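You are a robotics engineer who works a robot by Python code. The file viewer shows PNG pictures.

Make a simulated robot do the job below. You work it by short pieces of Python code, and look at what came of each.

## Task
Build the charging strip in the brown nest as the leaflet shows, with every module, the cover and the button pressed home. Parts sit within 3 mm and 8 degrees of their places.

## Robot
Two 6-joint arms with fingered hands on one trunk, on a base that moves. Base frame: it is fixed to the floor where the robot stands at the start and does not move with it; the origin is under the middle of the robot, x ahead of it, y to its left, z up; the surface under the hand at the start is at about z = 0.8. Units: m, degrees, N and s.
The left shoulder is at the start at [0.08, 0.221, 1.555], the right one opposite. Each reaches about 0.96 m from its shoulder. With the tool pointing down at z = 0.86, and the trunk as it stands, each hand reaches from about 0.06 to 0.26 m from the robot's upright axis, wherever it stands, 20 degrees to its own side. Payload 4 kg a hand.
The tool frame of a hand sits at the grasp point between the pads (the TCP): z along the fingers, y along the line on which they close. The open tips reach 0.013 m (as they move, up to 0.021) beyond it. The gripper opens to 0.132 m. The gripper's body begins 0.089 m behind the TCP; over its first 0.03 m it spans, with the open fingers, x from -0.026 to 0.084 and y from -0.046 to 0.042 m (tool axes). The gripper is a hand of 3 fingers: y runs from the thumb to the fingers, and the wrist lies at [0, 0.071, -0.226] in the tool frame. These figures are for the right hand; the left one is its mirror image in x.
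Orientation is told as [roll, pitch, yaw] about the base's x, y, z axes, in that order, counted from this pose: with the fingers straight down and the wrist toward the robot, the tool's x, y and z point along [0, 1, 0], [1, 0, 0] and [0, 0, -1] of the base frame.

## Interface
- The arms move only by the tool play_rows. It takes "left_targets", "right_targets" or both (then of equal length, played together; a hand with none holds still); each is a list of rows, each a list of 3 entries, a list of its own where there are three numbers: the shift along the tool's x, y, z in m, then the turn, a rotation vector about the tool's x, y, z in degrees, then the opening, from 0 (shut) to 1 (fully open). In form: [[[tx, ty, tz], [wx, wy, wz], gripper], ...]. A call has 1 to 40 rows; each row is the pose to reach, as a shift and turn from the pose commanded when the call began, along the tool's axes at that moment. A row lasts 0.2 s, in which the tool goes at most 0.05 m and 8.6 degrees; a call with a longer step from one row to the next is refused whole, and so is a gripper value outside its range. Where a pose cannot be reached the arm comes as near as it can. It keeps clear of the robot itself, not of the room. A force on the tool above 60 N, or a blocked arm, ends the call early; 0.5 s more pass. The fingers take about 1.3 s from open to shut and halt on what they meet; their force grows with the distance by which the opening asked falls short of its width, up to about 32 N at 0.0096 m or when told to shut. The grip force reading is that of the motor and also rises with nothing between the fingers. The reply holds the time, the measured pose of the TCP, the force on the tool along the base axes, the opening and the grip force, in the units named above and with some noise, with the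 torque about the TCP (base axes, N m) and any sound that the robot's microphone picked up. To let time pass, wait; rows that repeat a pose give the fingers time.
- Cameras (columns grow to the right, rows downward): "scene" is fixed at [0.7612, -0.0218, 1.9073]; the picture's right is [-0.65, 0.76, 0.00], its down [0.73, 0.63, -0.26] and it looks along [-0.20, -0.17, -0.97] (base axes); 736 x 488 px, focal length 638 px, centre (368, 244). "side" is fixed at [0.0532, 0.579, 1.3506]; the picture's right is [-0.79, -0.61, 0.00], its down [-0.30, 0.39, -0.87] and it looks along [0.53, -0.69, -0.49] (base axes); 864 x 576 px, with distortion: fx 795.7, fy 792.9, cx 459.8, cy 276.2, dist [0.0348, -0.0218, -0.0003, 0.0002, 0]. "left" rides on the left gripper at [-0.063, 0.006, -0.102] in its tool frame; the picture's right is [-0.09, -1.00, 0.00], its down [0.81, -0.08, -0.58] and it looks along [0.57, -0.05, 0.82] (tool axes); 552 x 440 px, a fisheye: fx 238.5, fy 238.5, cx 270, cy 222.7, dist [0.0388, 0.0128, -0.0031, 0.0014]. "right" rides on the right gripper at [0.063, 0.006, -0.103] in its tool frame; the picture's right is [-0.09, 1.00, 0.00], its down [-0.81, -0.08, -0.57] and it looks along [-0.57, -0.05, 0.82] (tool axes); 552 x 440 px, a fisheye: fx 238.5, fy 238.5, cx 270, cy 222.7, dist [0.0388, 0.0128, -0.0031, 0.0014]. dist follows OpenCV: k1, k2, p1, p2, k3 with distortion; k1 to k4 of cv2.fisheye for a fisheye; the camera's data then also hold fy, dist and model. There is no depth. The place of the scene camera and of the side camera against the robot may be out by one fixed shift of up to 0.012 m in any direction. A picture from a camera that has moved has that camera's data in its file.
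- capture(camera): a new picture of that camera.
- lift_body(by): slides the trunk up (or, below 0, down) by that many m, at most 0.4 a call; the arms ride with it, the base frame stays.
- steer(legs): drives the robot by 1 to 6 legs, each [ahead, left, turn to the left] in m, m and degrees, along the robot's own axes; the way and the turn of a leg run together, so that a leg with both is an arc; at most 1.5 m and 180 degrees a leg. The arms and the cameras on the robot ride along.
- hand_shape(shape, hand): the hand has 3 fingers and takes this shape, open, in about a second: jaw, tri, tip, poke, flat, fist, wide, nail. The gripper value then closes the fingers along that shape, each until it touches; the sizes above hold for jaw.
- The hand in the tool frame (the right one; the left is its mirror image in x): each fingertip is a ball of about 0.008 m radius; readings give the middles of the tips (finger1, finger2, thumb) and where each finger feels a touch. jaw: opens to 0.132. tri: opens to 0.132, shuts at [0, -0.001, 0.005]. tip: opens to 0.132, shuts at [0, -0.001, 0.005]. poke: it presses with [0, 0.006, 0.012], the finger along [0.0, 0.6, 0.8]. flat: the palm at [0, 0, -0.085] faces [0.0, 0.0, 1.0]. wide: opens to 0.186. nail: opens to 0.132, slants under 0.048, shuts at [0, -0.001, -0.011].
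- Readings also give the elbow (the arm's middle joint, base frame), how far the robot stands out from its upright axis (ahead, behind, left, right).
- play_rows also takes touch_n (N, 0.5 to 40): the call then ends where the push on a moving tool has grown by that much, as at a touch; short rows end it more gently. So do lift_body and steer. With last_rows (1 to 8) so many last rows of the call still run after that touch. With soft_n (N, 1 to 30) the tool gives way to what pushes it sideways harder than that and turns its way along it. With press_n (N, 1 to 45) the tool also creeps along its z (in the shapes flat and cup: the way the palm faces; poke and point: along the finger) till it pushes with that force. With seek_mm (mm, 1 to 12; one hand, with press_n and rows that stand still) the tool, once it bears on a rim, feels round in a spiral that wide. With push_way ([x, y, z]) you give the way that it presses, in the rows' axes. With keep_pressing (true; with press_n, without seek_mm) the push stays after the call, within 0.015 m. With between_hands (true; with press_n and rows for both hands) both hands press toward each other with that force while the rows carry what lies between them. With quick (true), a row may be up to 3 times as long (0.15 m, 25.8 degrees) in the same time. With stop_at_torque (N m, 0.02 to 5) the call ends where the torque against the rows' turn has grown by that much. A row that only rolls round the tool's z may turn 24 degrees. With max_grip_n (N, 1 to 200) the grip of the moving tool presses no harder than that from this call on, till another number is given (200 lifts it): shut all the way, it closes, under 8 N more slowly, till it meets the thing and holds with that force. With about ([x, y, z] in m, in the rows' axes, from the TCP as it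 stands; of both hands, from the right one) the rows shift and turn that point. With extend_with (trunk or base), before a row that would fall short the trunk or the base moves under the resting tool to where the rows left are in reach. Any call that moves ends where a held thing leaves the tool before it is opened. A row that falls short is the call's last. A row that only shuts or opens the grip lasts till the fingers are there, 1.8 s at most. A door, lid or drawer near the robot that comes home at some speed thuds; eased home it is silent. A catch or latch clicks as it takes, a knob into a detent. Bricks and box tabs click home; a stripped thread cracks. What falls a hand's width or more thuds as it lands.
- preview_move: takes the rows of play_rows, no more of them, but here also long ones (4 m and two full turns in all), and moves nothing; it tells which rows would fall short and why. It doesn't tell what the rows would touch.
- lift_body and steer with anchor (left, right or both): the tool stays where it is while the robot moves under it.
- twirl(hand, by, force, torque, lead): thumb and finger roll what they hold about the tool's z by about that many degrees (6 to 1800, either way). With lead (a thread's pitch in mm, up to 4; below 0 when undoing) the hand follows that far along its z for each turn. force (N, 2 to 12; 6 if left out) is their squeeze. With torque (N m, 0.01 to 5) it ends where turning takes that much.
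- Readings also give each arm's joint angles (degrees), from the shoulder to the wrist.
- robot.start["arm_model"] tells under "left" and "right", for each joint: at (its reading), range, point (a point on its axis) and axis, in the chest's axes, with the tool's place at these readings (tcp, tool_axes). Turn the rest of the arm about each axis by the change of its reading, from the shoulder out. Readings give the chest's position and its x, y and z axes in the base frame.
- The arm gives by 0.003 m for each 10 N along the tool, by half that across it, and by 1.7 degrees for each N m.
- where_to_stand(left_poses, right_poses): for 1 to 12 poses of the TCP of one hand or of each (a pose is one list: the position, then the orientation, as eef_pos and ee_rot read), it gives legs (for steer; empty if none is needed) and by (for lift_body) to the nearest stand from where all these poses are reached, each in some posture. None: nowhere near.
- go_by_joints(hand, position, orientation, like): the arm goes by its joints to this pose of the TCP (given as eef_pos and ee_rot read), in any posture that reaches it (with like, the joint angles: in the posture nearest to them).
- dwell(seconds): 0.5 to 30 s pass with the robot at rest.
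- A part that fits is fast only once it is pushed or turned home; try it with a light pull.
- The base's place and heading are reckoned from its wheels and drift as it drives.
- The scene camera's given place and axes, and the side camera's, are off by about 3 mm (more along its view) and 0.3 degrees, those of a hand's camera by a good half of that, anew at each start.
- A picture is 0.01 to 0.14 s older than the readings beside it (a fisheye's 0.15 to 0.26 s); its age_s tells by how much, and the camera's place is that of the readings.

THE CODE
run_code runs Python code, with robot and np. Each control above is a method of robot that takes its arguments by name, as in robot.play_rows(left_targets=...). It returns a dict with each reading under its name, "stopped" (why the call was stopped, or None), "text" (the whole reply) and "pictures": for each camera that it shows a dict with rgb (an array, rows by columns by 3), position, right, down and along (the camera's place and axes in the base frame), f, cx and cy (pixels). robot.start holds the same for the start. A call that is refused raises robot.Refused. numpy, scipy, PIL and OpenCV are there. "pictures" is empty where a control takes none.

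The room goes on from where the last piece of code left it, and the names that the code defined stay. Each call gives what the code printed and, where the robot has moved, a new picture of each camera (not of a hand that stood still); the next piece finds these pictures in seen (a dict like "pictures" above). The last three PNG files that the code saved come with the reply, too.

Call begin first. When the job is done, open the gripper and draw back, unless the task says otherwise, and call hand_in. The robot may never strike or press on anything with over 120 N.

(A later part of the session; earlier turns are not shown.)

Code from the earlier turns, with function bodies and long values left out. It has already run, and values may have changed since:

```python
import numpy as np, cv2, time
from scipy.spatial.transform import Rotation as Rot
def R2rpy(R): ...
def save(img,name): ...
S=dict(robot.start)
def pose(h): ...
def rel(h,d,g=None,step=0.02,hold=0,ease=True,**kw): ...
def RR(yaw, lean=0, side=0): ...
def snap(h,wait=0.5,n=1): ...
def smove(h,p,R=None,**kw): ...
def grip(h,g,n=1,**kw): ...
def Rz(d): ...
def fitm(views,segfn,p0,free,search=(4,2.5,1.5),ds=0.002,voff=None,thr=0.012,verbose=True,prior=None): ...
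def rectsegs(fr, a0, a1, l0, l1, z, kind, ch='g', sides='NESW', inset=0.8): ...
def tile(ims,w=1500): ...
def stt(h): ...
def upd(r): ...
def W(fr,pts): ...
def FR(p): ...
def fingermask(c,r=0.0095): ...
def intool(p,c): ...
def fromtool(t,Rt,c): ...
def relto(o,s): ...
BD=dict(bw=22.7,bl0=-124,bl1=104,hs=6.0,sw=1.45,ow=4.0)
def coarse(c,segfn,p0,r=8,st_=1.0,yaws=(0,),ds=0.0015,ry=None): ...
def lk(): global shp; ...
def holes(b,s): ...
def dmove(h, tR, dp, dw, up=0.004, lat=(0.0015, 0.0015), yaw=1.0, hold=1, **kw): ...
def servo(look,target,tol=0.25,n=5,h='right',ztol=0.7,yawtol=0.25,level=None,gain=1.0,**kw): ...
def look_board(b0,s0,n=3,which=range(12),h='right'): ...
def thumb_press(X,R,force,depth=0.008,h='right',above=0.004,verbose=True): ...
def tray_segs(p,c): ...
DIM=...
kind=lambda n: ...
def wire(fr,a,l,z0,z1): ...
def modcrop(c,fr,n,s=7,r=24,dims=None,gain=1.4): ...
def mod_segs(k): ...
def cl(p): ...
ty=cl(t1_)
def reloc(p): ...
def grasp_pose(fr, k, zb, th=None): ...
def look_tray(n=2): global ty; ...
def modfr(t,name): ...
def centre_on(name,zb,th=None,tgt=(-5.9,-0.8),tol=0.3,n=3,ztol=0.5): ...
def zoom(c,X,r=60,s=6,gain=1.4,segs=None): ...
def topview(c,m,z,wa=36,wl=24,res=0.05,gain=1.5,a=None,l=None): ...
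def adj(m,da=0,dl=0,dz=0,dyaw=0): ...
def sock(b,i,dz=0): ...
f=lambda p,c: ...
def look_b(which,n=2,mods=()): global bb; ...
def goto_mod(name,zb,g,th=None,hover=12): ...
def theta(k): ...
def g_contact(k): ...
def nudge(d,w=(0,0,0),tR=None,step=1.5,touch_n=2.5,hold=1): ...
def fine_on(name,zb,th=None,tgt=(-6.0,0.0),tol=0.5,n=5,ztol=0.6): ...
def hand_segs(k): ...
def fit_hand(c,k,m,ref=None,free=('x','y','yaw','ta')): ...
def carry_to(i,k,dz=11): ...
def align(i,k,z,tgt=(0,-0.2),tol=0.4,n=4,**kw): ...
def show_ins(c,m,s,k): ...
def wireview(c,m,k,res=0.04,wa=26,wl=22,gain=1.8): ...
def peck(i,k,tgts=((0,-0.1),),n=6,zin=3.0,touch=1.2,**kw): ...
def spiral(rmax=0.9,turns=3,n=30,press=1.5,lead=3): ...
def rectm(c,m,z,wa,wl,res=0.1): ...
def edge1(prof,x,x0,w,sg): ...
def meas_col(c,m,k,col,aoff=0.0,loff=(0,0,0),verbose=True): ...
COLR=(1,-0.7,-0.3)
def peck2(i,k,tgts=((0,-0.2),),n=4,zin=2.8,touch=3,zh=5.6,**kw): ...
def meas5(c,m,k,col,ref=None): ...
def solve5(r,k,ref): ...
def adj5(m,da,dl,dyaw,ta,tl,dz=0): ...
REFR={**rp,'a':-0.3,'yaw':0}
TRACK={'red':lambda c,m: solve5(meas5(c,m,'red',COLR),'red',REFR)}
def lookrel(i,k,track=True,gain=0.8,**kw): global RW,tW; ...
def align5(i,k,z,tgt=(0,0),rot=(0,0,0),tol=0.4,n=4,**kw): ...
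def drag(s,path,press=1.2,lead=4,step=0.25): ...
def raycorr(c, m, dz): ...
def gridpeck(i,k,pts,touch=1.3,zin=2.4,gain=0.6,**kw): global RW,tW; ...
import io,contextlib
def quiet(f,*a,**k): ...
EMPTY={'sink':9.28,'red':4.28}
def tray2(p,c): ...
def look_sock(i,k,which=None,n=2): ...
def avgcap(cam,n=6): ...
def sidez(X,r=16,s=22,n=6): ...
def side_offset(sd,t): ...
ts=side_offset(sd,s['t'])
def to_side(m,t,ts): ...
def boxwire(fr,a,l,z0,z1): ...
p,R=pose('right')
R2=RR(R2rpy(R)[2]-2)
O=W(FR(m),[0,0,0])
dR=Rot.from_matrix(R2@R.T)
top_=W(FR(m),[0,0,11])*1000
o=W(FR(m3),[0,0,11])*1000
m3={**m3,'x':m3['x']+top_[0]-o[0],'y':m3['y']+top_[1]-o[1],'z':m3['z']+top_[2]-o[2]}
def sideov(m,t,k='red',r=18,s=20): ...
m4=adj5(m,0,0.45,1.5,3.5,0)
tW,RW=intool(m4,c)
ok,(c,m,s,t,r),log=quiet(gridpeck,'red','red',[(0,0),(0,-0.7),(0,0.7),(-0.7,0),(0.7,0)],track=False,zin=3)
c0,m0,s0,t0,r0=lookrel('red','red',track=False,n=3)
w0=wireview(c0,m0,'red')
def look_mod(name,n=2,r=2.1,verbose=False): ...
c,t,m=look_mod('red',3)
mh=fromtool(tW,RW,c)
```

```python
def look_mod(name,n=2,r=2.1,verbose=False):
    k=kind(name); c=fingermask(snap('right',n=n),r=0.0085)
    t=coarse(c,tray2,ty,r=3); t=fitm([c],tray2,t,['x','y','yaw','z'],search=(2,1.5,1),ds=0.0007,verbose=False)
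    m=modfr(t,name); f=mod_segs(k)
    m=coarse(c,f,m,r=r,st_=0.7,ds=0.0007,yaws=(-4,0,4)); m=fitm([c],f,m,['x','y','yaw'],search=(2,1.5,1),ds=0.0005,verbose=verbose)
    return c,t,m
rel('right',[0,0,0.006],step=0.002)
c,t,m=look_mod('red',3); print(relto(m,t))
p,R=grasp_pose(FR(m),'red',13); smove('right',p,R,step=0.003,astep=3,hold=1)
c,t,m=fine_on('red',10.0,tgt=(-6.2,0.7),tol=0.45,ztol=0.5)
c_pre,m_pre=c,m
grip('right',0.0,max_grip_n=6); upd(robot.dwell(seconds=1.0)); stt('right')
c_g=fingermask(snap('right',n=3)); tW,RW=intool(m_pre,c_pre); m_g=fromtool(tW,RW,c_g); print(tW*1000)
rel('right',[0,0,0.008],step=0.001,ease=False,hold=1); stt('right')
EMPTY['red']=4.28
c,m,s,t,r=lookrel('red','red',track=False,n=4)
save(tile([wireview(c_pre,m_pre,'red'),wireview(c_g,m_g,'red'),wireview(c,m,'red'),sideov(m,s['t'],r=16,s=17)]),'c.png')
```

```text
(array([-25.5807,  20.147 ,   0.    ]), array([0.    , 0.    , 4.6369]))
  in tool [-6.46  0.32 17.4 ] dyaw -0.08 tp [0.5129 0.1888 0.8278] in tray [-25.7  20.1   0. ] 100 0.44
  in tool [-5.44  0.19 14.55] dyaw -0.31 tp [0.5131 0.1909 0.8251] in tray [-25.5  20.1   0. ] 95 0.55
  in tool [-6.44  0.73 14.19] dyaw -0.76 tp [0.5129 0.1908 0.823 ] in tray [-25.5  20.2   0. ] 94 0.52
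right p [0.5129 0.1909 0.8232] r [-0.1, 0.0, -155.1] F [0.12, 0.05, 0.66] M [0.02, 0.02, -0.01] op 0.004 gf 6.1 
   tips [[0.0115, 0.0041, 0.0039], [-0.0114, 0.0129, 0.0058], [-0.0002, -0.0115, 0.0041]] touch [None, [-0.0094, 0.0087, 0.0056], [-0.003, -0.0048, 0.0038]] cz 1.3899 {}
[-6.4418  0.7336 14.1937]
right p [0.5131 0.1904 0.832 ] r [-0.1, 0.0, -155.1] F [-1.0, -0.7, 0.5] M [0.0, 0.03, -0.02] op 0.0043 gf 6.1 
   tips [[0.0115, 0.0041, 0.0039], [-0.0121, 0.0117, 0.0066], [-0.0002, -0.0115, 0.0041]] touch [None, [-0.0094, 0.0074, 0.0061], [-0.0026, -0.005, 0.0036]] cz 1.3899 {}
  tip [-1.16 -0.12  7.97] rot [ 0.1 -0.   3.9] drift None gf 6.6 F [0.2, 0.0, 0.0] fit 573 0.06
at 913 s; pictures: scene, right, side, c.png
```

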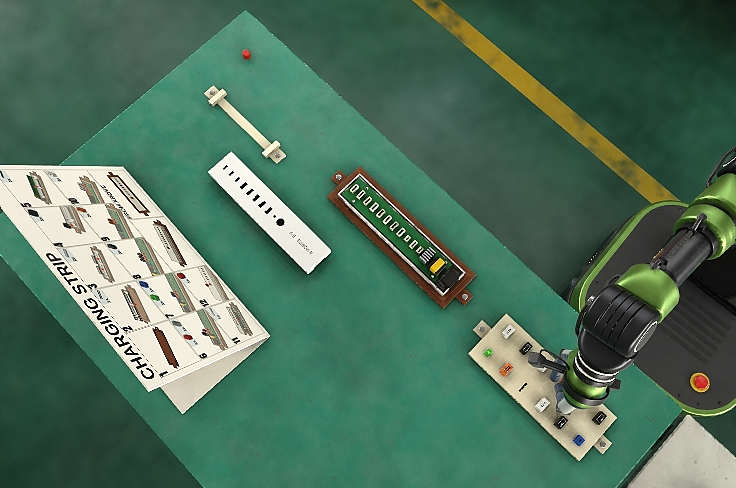

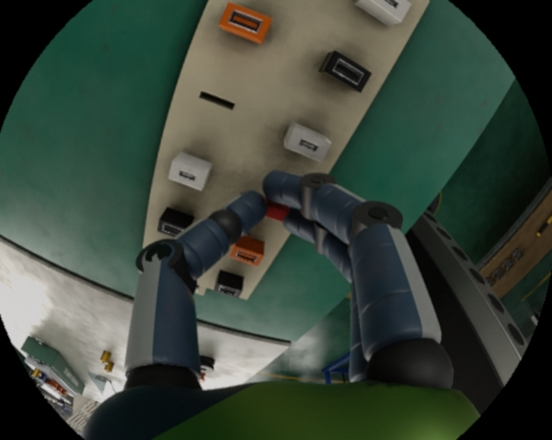

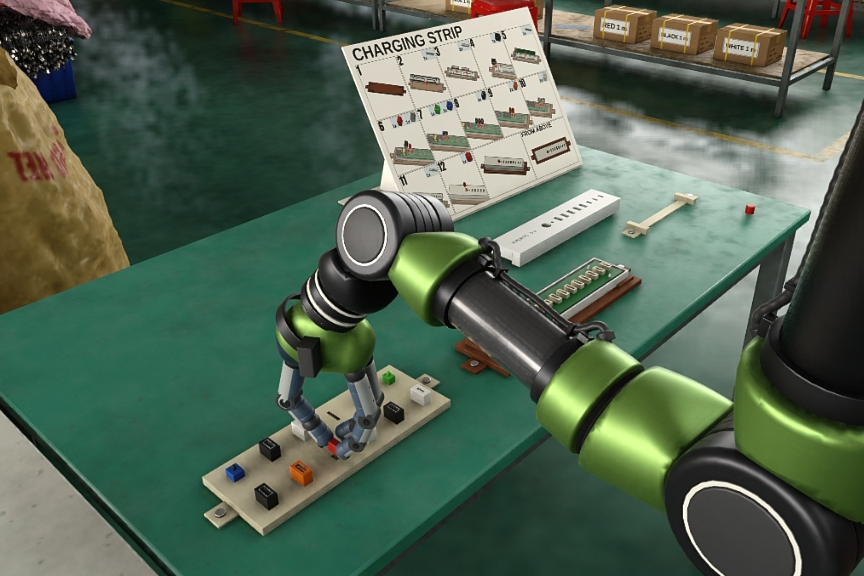

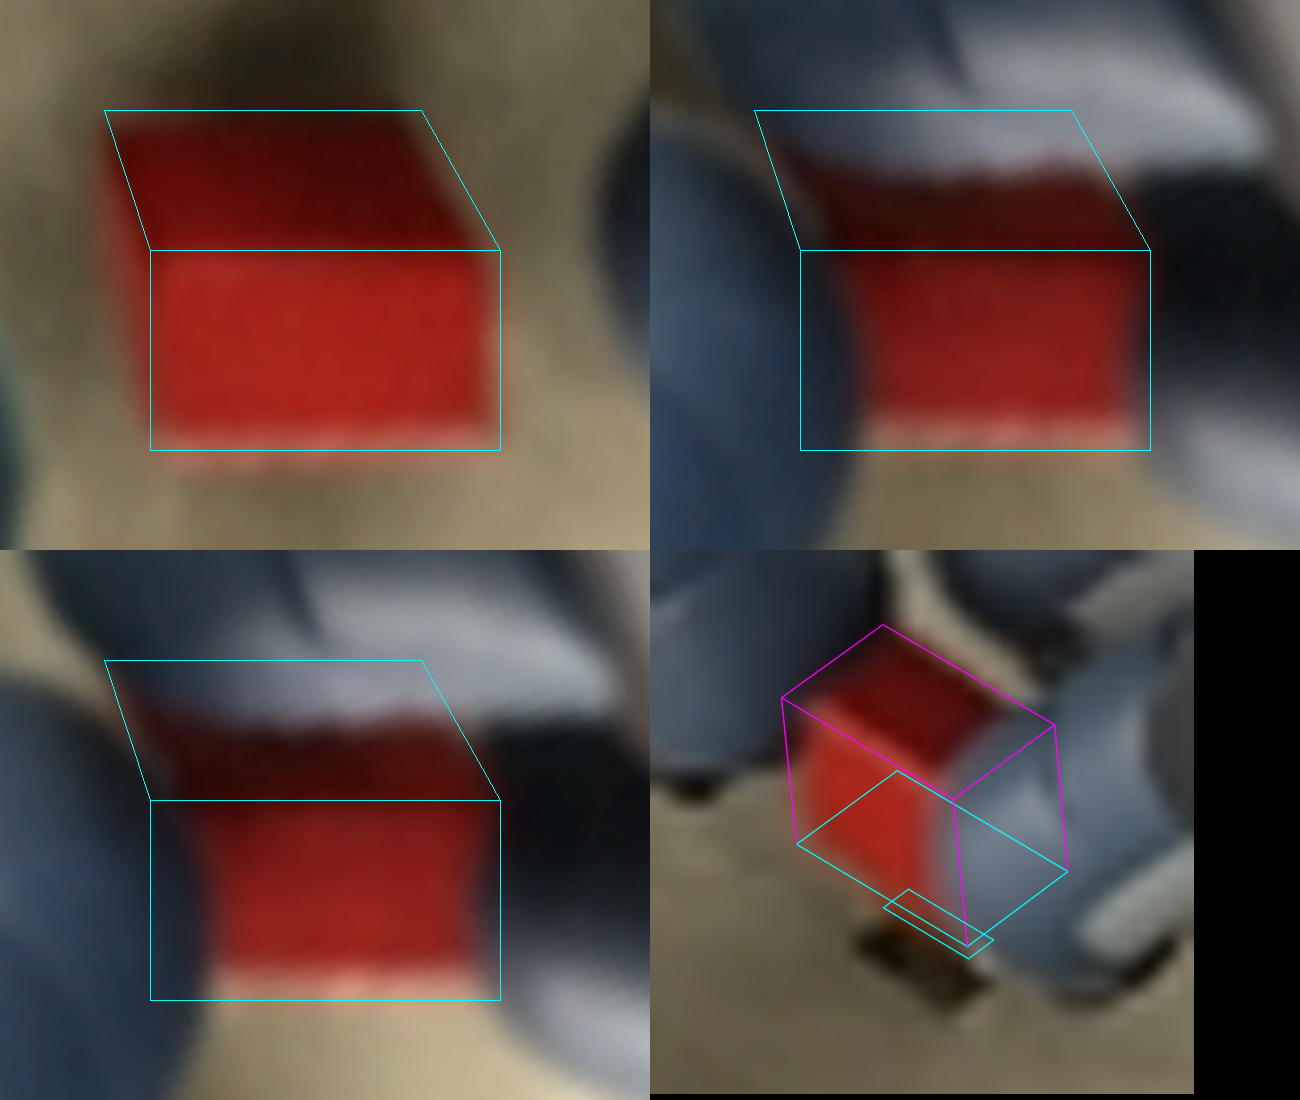

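```python
tW,RW=intool(adj(m,-0.45,-0.15,0,0),c); m=fromtool(tW,RW,c)
RF=meas_col(c,m,'red',COLR)
def tr_simple(k,col,ref):
    def f(c,m):
        r=meas_col(c,m,k,col,verbose=False); return (r['a']-ref['a'],0.5*(r['near']-ref['near']+r['far']-ref['far']),0,0,0)
    return f
TRACK['red']=tr_simple('red',COLR,RF)
carry_to(1,'red')
c,m,s,t,r=align5(1,'red',7,tgt=(0,0),tol=0.5,n=3,gain=0.5)
ok,(c,m,s,t,r),log=quiet(gridpeck,1,'red',[(0,0),(0,0.3),(0,-0.4),(0.5,0.1),(-0.5,0.1)],zin=3,gain=0.5)
stt('right'); show_ins(c,m,s,'red'); save(wireview(c,m,'red'),'c.png')
```

```text
hand {'a': np.float64(-0.28), 'near': np.float64(0.32), 'far': np.float64(-0.44), 'bot': np.float64(1.76), 'yaw': np.float64(-1.98), 'w': np.float64(10.32)}
right p [ 0.4884 -0.1336  0.8528] r [-0.3, -0.2, -159.0] F [-0.7, 0.4, 0.0] M [-0.01, 0.01, -0.02] op 0.0036 gf 6.1 
   tips [[0.0115, 0.0041, 0.0039], [-0.0121, 0.0117, 0.0066], [-0.0007, -0.0119, 0.0037]] touch [None, [-0.0089, 0.0072, 0.0057], [-0.0021, -0.006, 0.0049]] cz 1.3908 {}
  tip [-0.31  0.5  11.98] rot [ 0.1  0.3 -0.2] drift [0.75 0.25 0.   0.   0.  ] gf 5.9 F [0.0, 0.6, -0.2] fit 354 0.15
  tip [-0.07  0.42  7.62] rot [ 0.2  0.3 -0.2] drift [0.06 0.2  0.   0.   0.  ] gf 5.6 F [-0.6, 0.3, 0.4] fit 346 0.18
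  tip [-0.09  0.45  7.53] rot [ 0.2  0.3 -0.2] drift [-0.04  0.04  0.    0.    0.  ] gf 5.7 F [1.6, 0.5, 0.3] fit 346 0.16
  tip [-0.57  0.63  6.47] rot [ 0.2  0.3 -0.2] drift [0.09 0.03 0.   0.   0.  ] gf 6.5 F [0.6, 0.0, 0.6] fit 340 0.2
  tip [0.26 0.39 5.21] rot [ 0.2  0.2 -0.2] drift [0.03 0.05 0.   0.   0.  ] gf 6.2 F [-0.5, 0.3, 1.2] fit 344 0.19
  tip [-0.14  0.05  5.3 ] rot [ 0.2  0.2 -0.2] drift [-0.02 -0.02  0.    0.    0.  ] gf 5.9 F [0.1, -0.3, 0.0] fit 349 0.18
  tip [-1.14 -0.05  5.74] rot [ 0.2  0.2 -0.2] drift [-0.69 -0.08  0.    0.    0.  ] gf 6.2 F [-0.7, 0.5, -0.7] fit 348 0.18
  tip [ 0.43 -0.53  4.68] rot [ 0.2  0.3 -0.1] drift [0.4  0.28 0.   0.   0.  ] gf 6.1 F [0.2, 0.1, 0.0] fit 334 0.16
right p [ 0.4905 -0.1346  0.8472] r [-0.3, -0.2, -158.9] F [0.2, 0.1, 0.0] M [0.02, 0.03, -0.01] op 0.0047 gf 6.1 
   tips [[0.0115, 0.0041, 0.0039], [-0.0121, 0.0117, 0.0066], [0.0001, -0.0122, 0.0034]] touch None cz 1.3908 {}
at 939 s; pictures: scene, right, side, a.png, b.png, c.png
```

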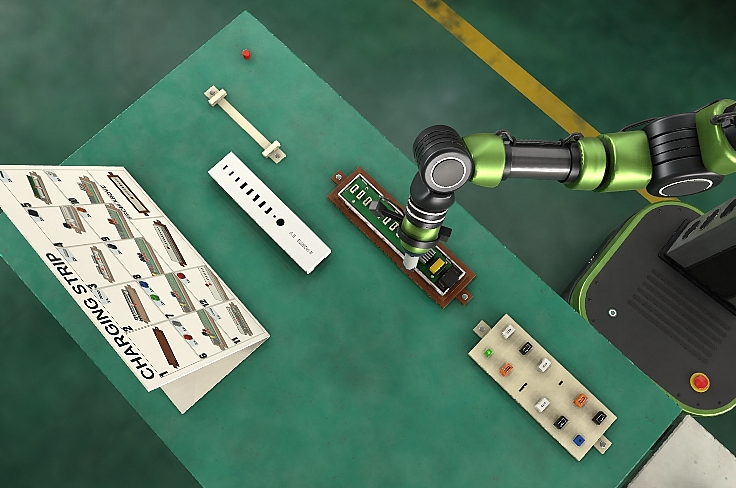

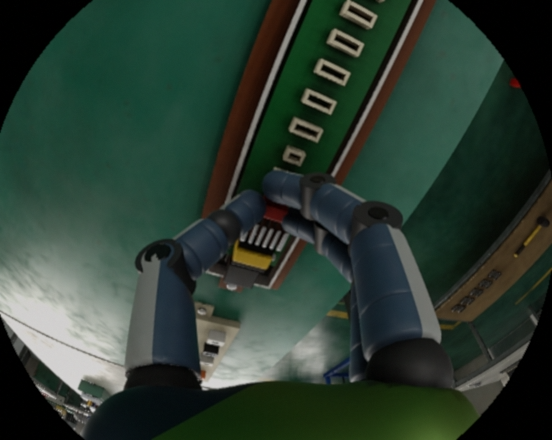

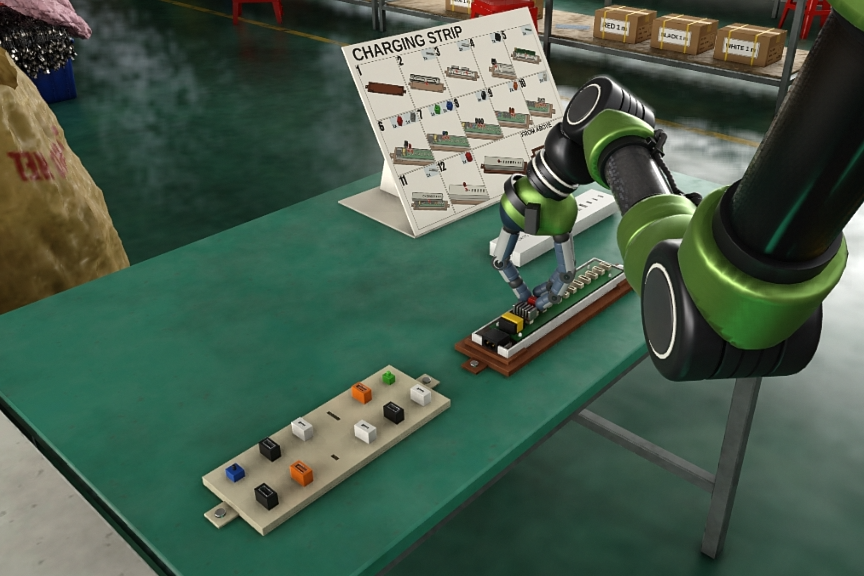

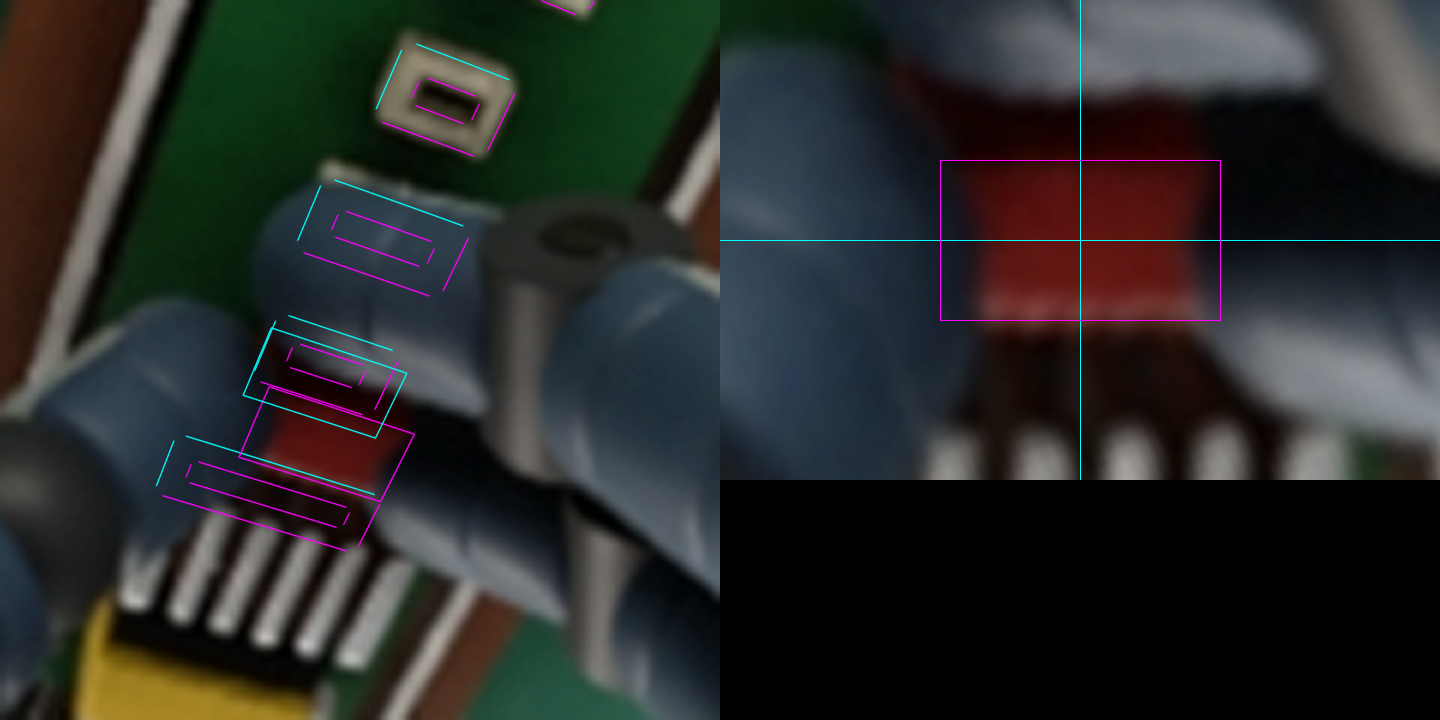

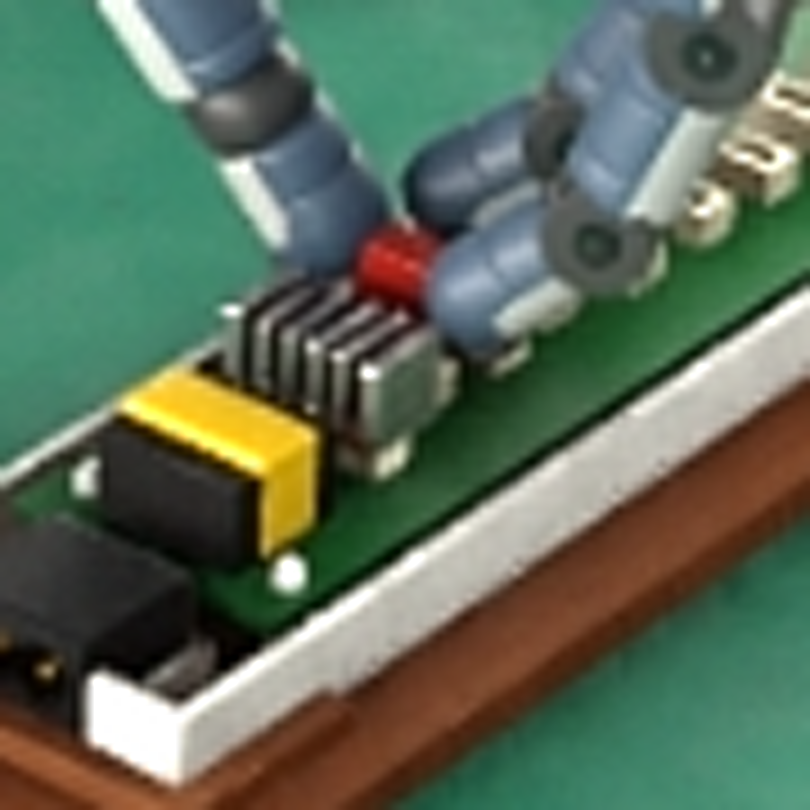

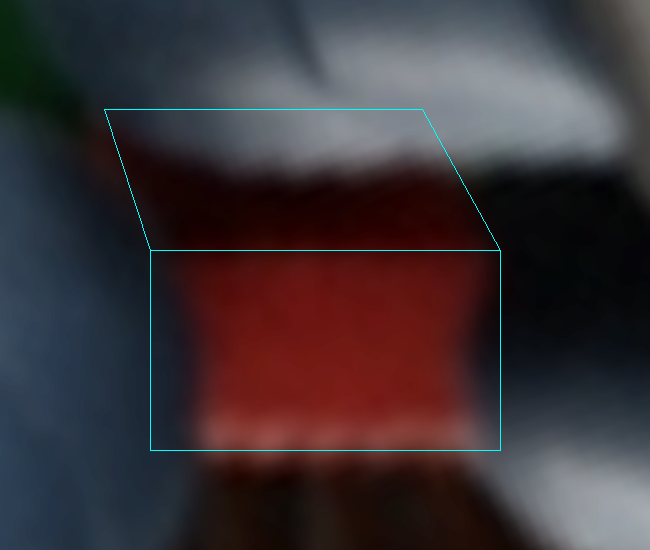

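```python
rel('right',[0,0,0.004],step=0.001,hold=1)
grip('right',0.0,max_grip_n=4); upd(robot.dwell(seconds=0.6)); stt('right')
TRACK['red']=lambda c,m: solve5(meas5(c,m,'red',COLR),'red',REFR)
for j in range(4): c,m,s,t,r=lookrel(1,'red',n=3,gain=0.6)
w1=wireview(c,m,'red')
def lift(by,**kw):
    r=robot.lift_body(by=float(by),**kw); upd(r)
    if r.get('stopped'): print('STOP',r['stopped'][:90])
    if 'heard' in r['text']: print('>>',[x for x in r['text'].split('\n') if 'heard' in x])
    return r
for by in (0.004,-0.002,-0.002):
    lift(by,touch_n=2); c,m,s,t,r=lookrel(1,'red',n=3,track=False); print(S['chest position'],S['right_joint angles'],S['time_s'])
save(w1,'c.png')
```

```text
right p [ 0.4906 -0.1338  0.85  ] r [-0.3, -0.2, -158.9] F [0.28, -0.17, 0.02] M [0.01, 0.0, -0.03] op 0.0047 gf 4.2 
   tips [[0.0111, 0.005, 0.0029], [-0.0121, 0.0124, 0.0055], [0.0002, -0.013, 0.0039]] touch [None, [-0.0091, 0.0063, 0.0048], [-0.0032, -0.007, 0.0045]] cz 1.3908 {}
  tip [0.55 0.07 8.44] rot [2.9 1.5 0.1] drift [0.01 0.8  0.44 4.54 2.07] gf 3.7 F [-0.2, -0.1, 0.2] fit 338 0.15
  tip [0.12 0.36 8.49] rot [4.2 3.2 0.2] drift [-0.31  0.3   0.03  2.08  2.73] gf 4.1 F [-0.2, 0.4, -0.2] fit 337 0.17
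  tip [-0.02  0.6   8.49] rot [5.2 4.1 0.7] drift [-0.04  0.28  0.78  1.62  1.63] gf 4.1 F [-0.7, 0.4, -0.1] fit 336 0.17
  tip [-0.12  0.83  8.61] rot [6.  4.9 0.6] drift [-0.08  0.26 -0.24  1.41  1.32] gf 3.7 F [-0.6, -0.7, -0.4] fit 336 0.17
  tip [-0.78  1.11 12.37] rot [6.  4.9 0.6] drift None gf 4.4 F [0.6, 0.4, 1.0] fit 365 0.14
[0.0121, 0.4367, 1.3946] [46.9, 19.8, 0.0, 81.1, 37.1, -85.4, 113.3] 945.5
  tip [-0.51  0.48 10.7 ] rot [6.  4.9 0.6] drift None gf 4.5 F [0.8, 0.0, -0.4] fit 343 0.14
[0.0121, 0.4367, 1.3946] [46.9, 19.9, 0.0, 80.7, 37.1, -85.2, 113.1] 946.7
  tip [-0.2   0.77  8.38] rot [6.  4.9 0.6] drift None gf 4.0 F [-0.2, -0.1, 0.7] fit 339 0.15
[0.0107, 0.4375, 1.3909] [46.9, 20.0, 0.0, 80.8, 37.1, -85.3, 113.2] 948.1
at 948 s; pictures: scene, right, side, c.png
```

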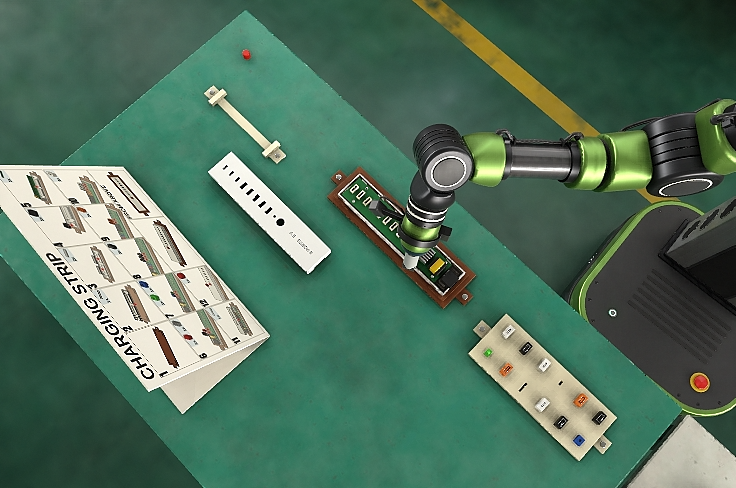

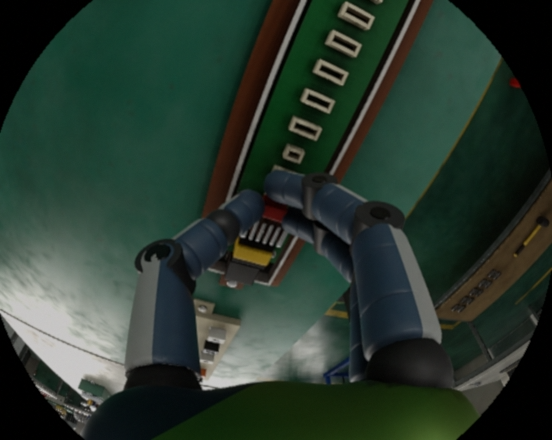

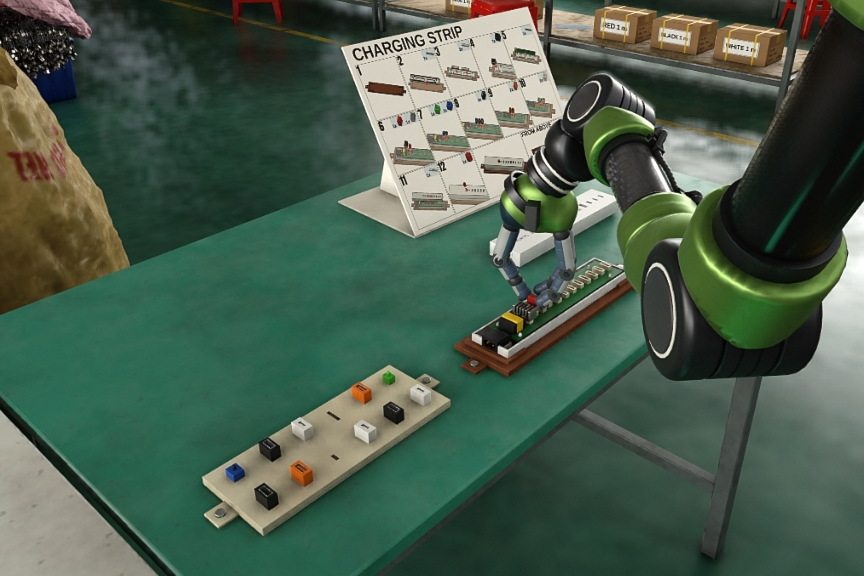

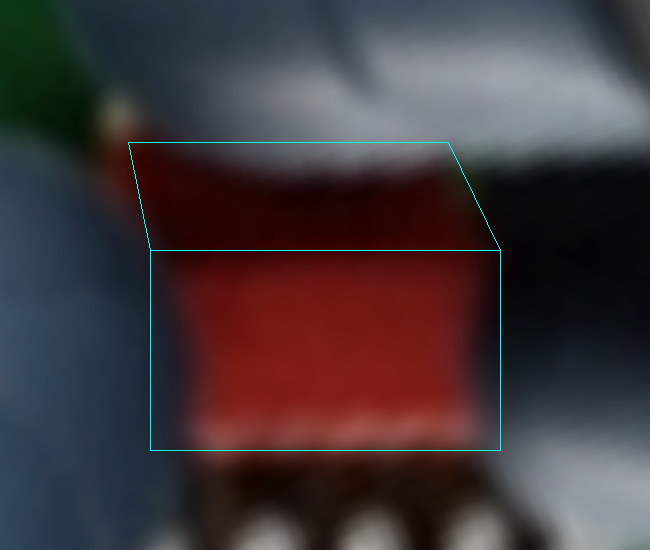

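```python
top_=W(FR(m),[0,0,11])*1000; m3={**m,'tl':0,'ta':0.5}; o=W(FR(m3),[0,0,11])*1000
m3={**m3,'x':m3['x']+top_[0]-o[0],'y':m3['y']+top_[1]-o[1],'z':m3['z']+top_[2]-o[2]}
tW,RW=intool(m3,c); print(tW*1000)
TRACK['red']=tr_simple('red',COLR,RF)
rel('right',[0,0,0.004],step=0.002)
rel('right',Rz(-5.2)@[0,(BD['l4']-BD['l1'])/1000,0],step=0.008,hold=1)
c,m,s,t,r=align5(4,'red',7.5,tgt=(0,0),tol=0.5,n=3,gain=0.5)
def probe(i,k,q,depth=2.5,touch=1.8,**kw):
    c,m,s,t,r=lookrel(i,k,**kw); Rs=Rz(s['yaw']); up=max(7.0-t[2],0); e=np.array(q)-t[:2]
    if up>0.2: nudge([0,0,up/1000],touch_n=None,hold=0)
    nudge(Rs@np.r_[e,0]/1000,touch_n=None,hold=1)
    r_=rel('right',[0,0,-(t[2]+up-depth)/1000],step=0.0006,ease=False,touch_n=touch); stp=bool(S.get('stopped')); tc=S.get('right_touch')
    c,m,s,t,r=lookrel(i,k,**kw); print('   ==> aim',q,'landed',t.round(2),'stopped' if stp else 'FREE',tc); return c,m,s,t,r
def run():
    global c,m,s,t,r
    for q in [(0,0),(0,0.6),(0,-0.6)]:
        c,m,s,t,r=probe(4,'red',q,gain=0.5)
        if t[2]<3.8: break
quiet(run)
show_ins(c,m,s,'red'); save(wireview(c,m,'red'),'c.png')
```

```text
[-6.9195  0.0399 15.2003]
  tip [ 1.28 -0.83 12.73] rot [0.5 0.1 0.5] drift [0.13 0.02 0.   0.   0.  ] gf 3.9 F [0.0, 0.0, 0.3] fit 379 0.17
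  tip [-0.74  0.51  6.79] rot [0.4 0.  0.5] drift [-0.11  0.1   0.    0.    0.  ] gf 4.4 F [0.4, -0.7, -1.1] fit 354 0.16
  tip [-0.5   0.43  8.07] rot [0.5 0.  0.5] drift [0.05 0.05 0.   0.   0.  ] gf 4.2 F [-0.4, 0.1, 0.2] fit 358 0.17
  tip [0.35 0.58 8.15] rot [ 0.5 -0.   0.6] drift [-0.03  0.1   0.    0.    0.  ] gf 4.0 F [0.0, 0.0, -0.6] fit 360 0.16
  tip [0.38 0.53 8.3 ] rot [ 0.5 -0.   0.6] drift [-0.01  0.    0.    0.    0.  ] gf 3.9 F [-0.2, -0.2, 0.3] fit 360 0.16
  tip [-0.83  0.13  2.28] rot [0.5 0.1 0.6] drift [ 0.05 -0.01  0.    0.    0.  ] gf 3.4 F [0.1, -0.2, 0.2] fit 343 0.16
   ==> aim (0, 0) landed [-0.83  0.13  2.28] FREE [None, [-0.0093, 0.0059, 0.0058], [-0.0027, -0.0059, 0.0049]]
at 961 s; pictures: scene, right, side, a.png, b.png, c.png
```

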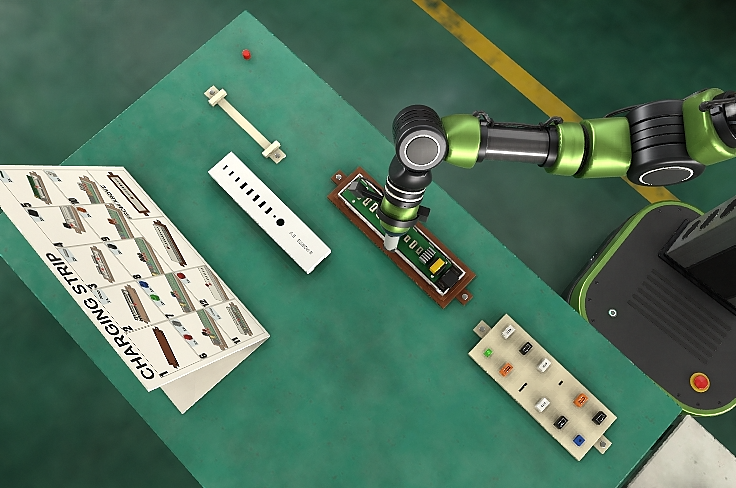

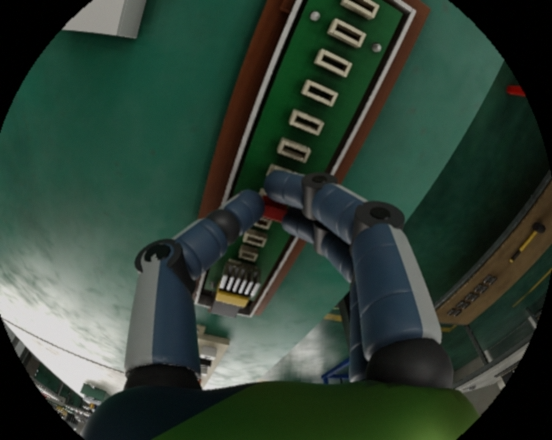

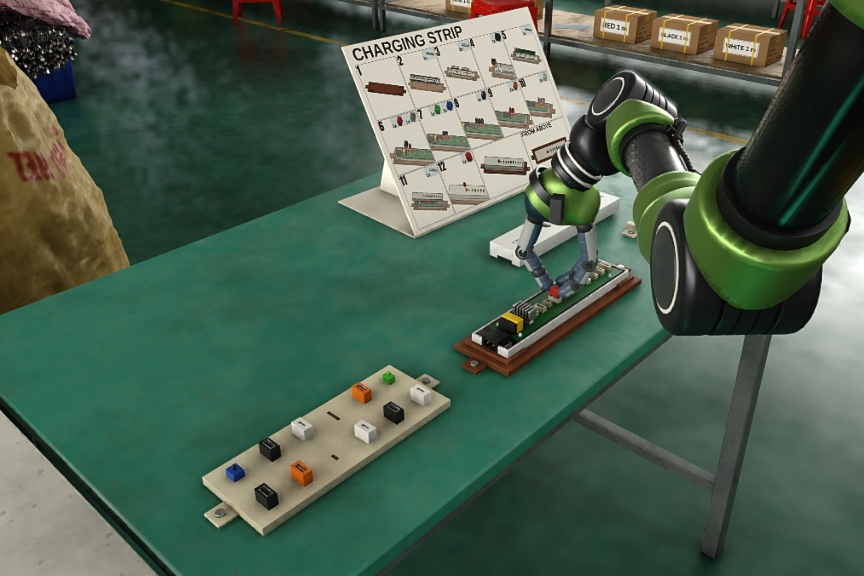

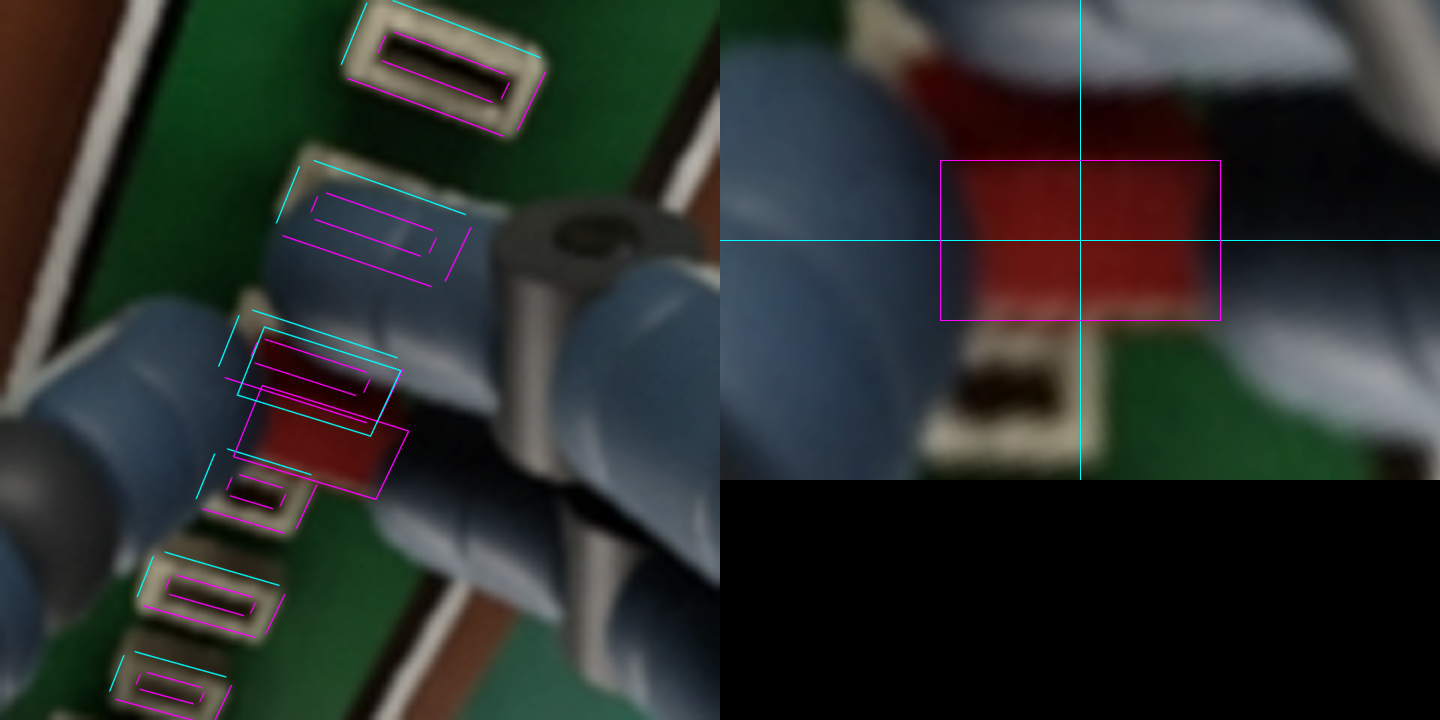

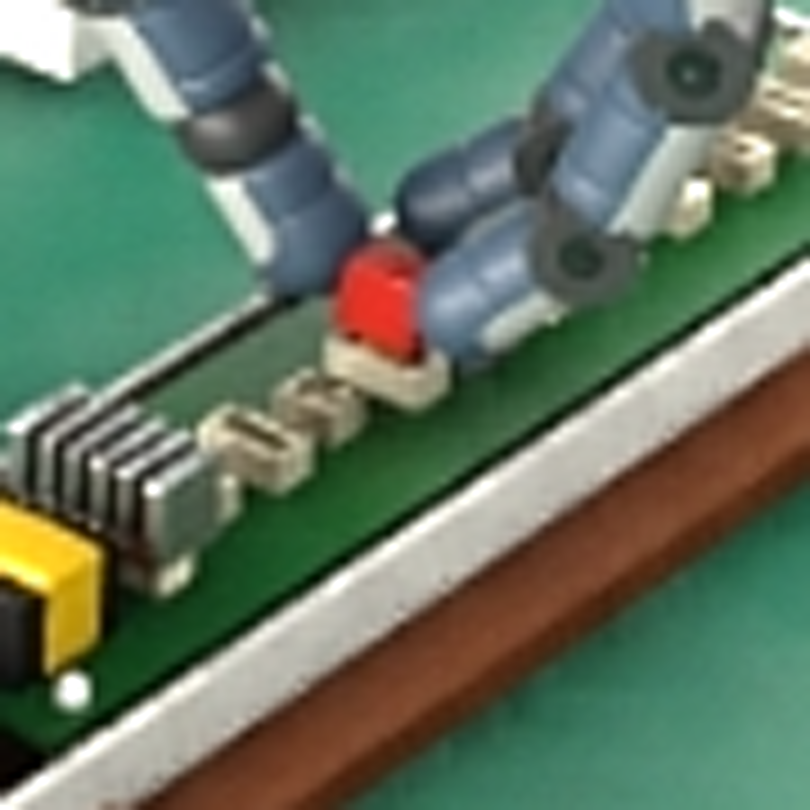

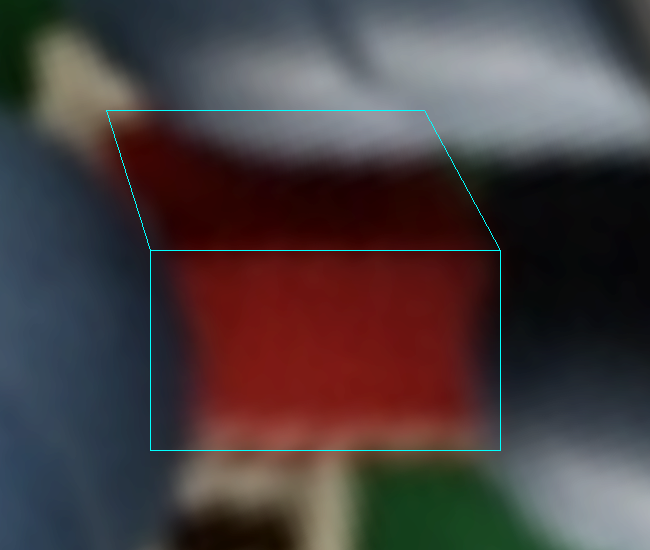

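```python
def fmean(sec=1.0):
    upd(robot.dwell(seconds=sec)); return np.array(S.get('right_mean force') or S['right_force'])
Rs=Rz(-5.2); F0=fmean(1.5); print(F0)
def scan(d,n,i=4):
    global c,m,s,t,r
    d=np.array(d,float); u=d/np.linalg.norm(d)
    for j in range(n):
        nudge(Rs@np.r_[d,0]/1000,touch_n=None,hold=1); F=Rs.T@(fmean()-F0)
        b=io.StringIO()
        with contextlib.redirect_stdout(b): c,m,s,t,r=lookrel(i,'red',gain=0.5)
        hand=relto(dict(x=c['tp'][0]*1000,y=c['tp'][1]*1000,z=c['tp'][2]*1000,yaw=s['yaw']),s)[0]
        print('  tip',t.round(2),'hand',hand.round(2),'F',F.round(2))
        if F[:2]@u<-0.7: break
scan((0.7,0),8); print('back'); nudge(Rs@np.r_[-t[0]-0.5,0,0]/1000,touch_n=None); scan((-0.7,0),8)
nudge(Rs@np.r_[-t[0],0,0]/1000,touch_n=None)
c,m,s,t,r=lookrel(4,'red',gain=0.5); save(wireview(c,m,'red'),'c.png')
```

```text
[0.02 0.32 0.21]
  tip [0.21 0.1  1.92] hand [ 3.25 -6.35 17.08] F [ 0.05 -0.38 -0.05]
  tip [1.06 0.12 2.35] hand [ 4.2  -6.28 17.52] F [-0.11 -0.3  -0.31]
  tip [2.07 0.18 1.79] hand [ 5.07 -6.24 16.97] F [-0.41 -0.16 -0.07]
  tip [1.99 0.13 1.75] hand [ 5.09 -6.23 16.94] F [-0.11 -0.02  0.07]
  tip [2.21 0.06 1.89] hand [ 5.36 -6.25 17.07] F [-0.92 -0.08 -0.64]
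back
  tip [ 0.01 -0.25  1.7 ] hand [ 3.09 -6.64 16.87] F [ 0.06  0.01 -0.18]
  tip [-0.47 -0.2   2.  ] hand [ 2.63 -6.59 17.17] F [ 0.22 -0.22 -0.13]
  tip [-0.9  -0.13  2.39] hand [ 2.15 -6.54 17.56] F [ 0.44 -0.13 -0.19]
  tip [-2.27 -0.39  2.15] hand [ 0.81 -6.88 17.32] F [-0.12  0.03 -0.42]
  tip [-2.81 -0.26  1.65] hand [ 0.15 -6.72 16.82] F [-0.12 -0.03 -0.15]
  tip [-3.04 -0.08  1.31] hand [-0.04 -6.6  16.48] F [ 0.64 -0.1  -0.01]
  tip [-3.01 -0.06  1.65] hand [-0.15 -6.54 16.82] F [ 0.62  0.08 -0.44]
  tip [-3.22  0.    1.77] hand [-0.43 -6.46 16.95] F [ 0.66 -0.13 -0.43]
  tip [-0.87 -0.07  2.02] rot [0.5 0.  0.6] drift [-0.02 -0.09  0.    0.    0.  ] gf 3.6 F [0.0, -0.2, 0.3] fit 346 0.21
at 991 s; pictures: scene, side, c.png
```

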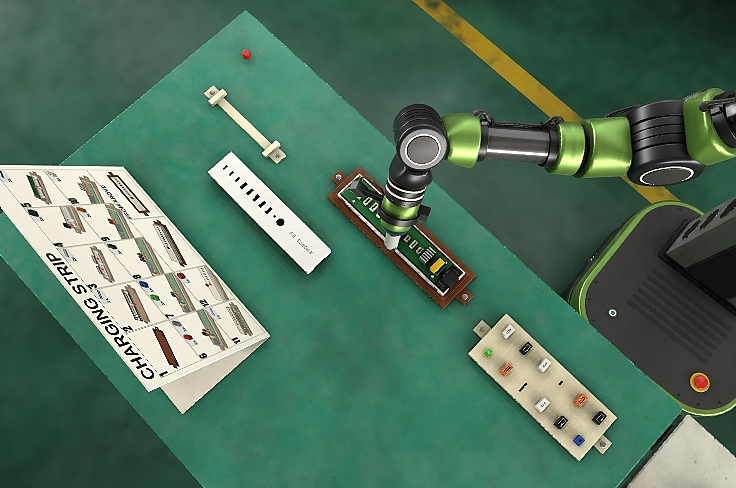

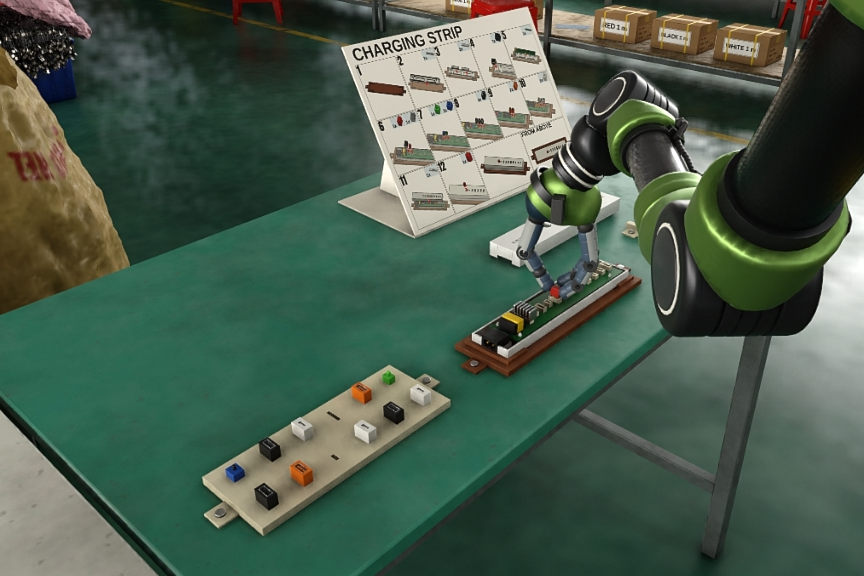

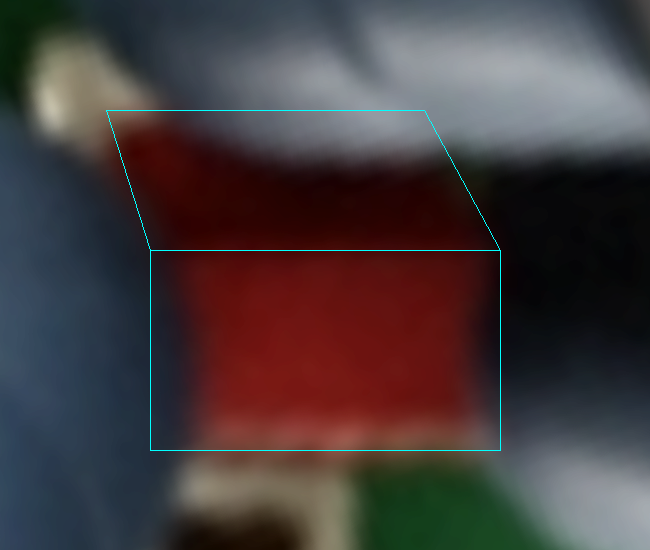

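```python
rel('right',[0,0,0.011],step=0.001,ease=False)
rel('right',Rs@[0,(BD['l1']-BD['l4'])/1000,0],step=0.008,hold=1)
c,m,s,t,r=align5(1,'red',7.5,tgt=(-0.45,-0.1),tol=0.5,n=3,gain=0.5)
def run():
    global c,m,s,t,r
    for q in [(-0.45,-0.1)]*4:
        c,m,s,t,r=probe(1,'red',q,gain=0.5)
        if t[2]<3.8: break
quiet(run)
show_ins(c,m,s,'red'); save(wireview(c,m,'red'),'c.png')
```

```text
tip [-0.37  0.12 13.13] rot [ 0.5 -0.   0.6] drift [-0.05 -0.05  0.    0.    0.  ] gf 3.7 F [0.0, -0.4, -0.1] fit 360 0.15
  tip [-0.69 -0.27  7.63] rot [ 0.5 -0.   0.6] drift [0.02 0.04 0.   0.   0.  ] gf 4.1 F [-0.2, 0.2, 0.2] fit 353 0.18
  tip [-0.78 -0.18  7.41] rot [ 0.5 -0.   0.6] drift [-0.04  0.12  0.    0.    0.  ] gf 3.8 F [-0.1, -0.4, 0.4] fit 334 0.17
  tip [-0.39 -0.1   5.53] rot [0.5 0.  0.6] drift [-0.01 -0.1   0.    0.    0.  ] gf 4.2 F [0.3, -0.3, -0.1] fit 351 0.17
   ==> aim (-0.45, -0.1) landed [-0.39 -0.1   5.53] stopped [None, [-0.0096, 0.0057, 0.0062], [-0.0022, -0.0071, 0.0036]]
  tip [-0.4  -0.11  5.37] rot [0.5 0.  0.6] drift [-0.01  0.02  0.    0.    0.  ] gf 4.1 F [-0.5, 0.1, 1.8] fit 329 0.18
  tip [-0.76  0.45  5.59] rot [0.5 0.  0.6] drift [-0.04  0.07  0.    0.    0.  ] gf 4.3 F [0.9, 0.4, 1.2] fit 341 0.17
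   ==> aim (-0.45, -0.1) landed [-0.76  0.45  5.59] stopped [None, [-0.0092, 0.0056, 0.0059], [-0.0032, -0.0063, 0.0052]]
  tip [-0.66  0.46  5.55] rot [0.5 0.  0.6] drift [0.1  0.04 0.   0.   0.  ] gf 4.4 F [-0.2, -0.1, -0.7] fit 341 0.17
  tip [-0.67 -0.54  5.37] rot [0.5 0.1 0.6] drift [-0.07  0.05  0.    0.    0.  ] gf 4.5 F [0.0, 0.0, -0.3] fit 330 0.14
   ==> aim (-0.45, -0.1) landed [-0.67 -0.54  5.37] stopped [None, [-0.0095, 0.0058, 0.006], [-0.0026, -0.0072, 0.0048]]
  tip [-0.72 -0.56  5.51] rot [0.5 0.1 0.6] drift [-0.07  0.03  0.    0.    0.  ] gf 4.1 F [-0.2, 0.0, 0.3] fit 328 0.15
  tip [-0.21  1.19  3.42] rot [0.5 0.  0.6] drift [0.1 1.5 0.  0.  0. ] gf 3.2 F [-0.2, 0.2, 1.8] fit 344 0.18
   ==> aim (-0.45, -0.1) landed [-0.21  1.19  3.42] FREE [None, [-0.0087, 0.0037, 0.0047], [-0.0016, -0.008, 0.0035]]
at 1013 s; pictures: scene, right, side, a.png, b.png, c.png
```

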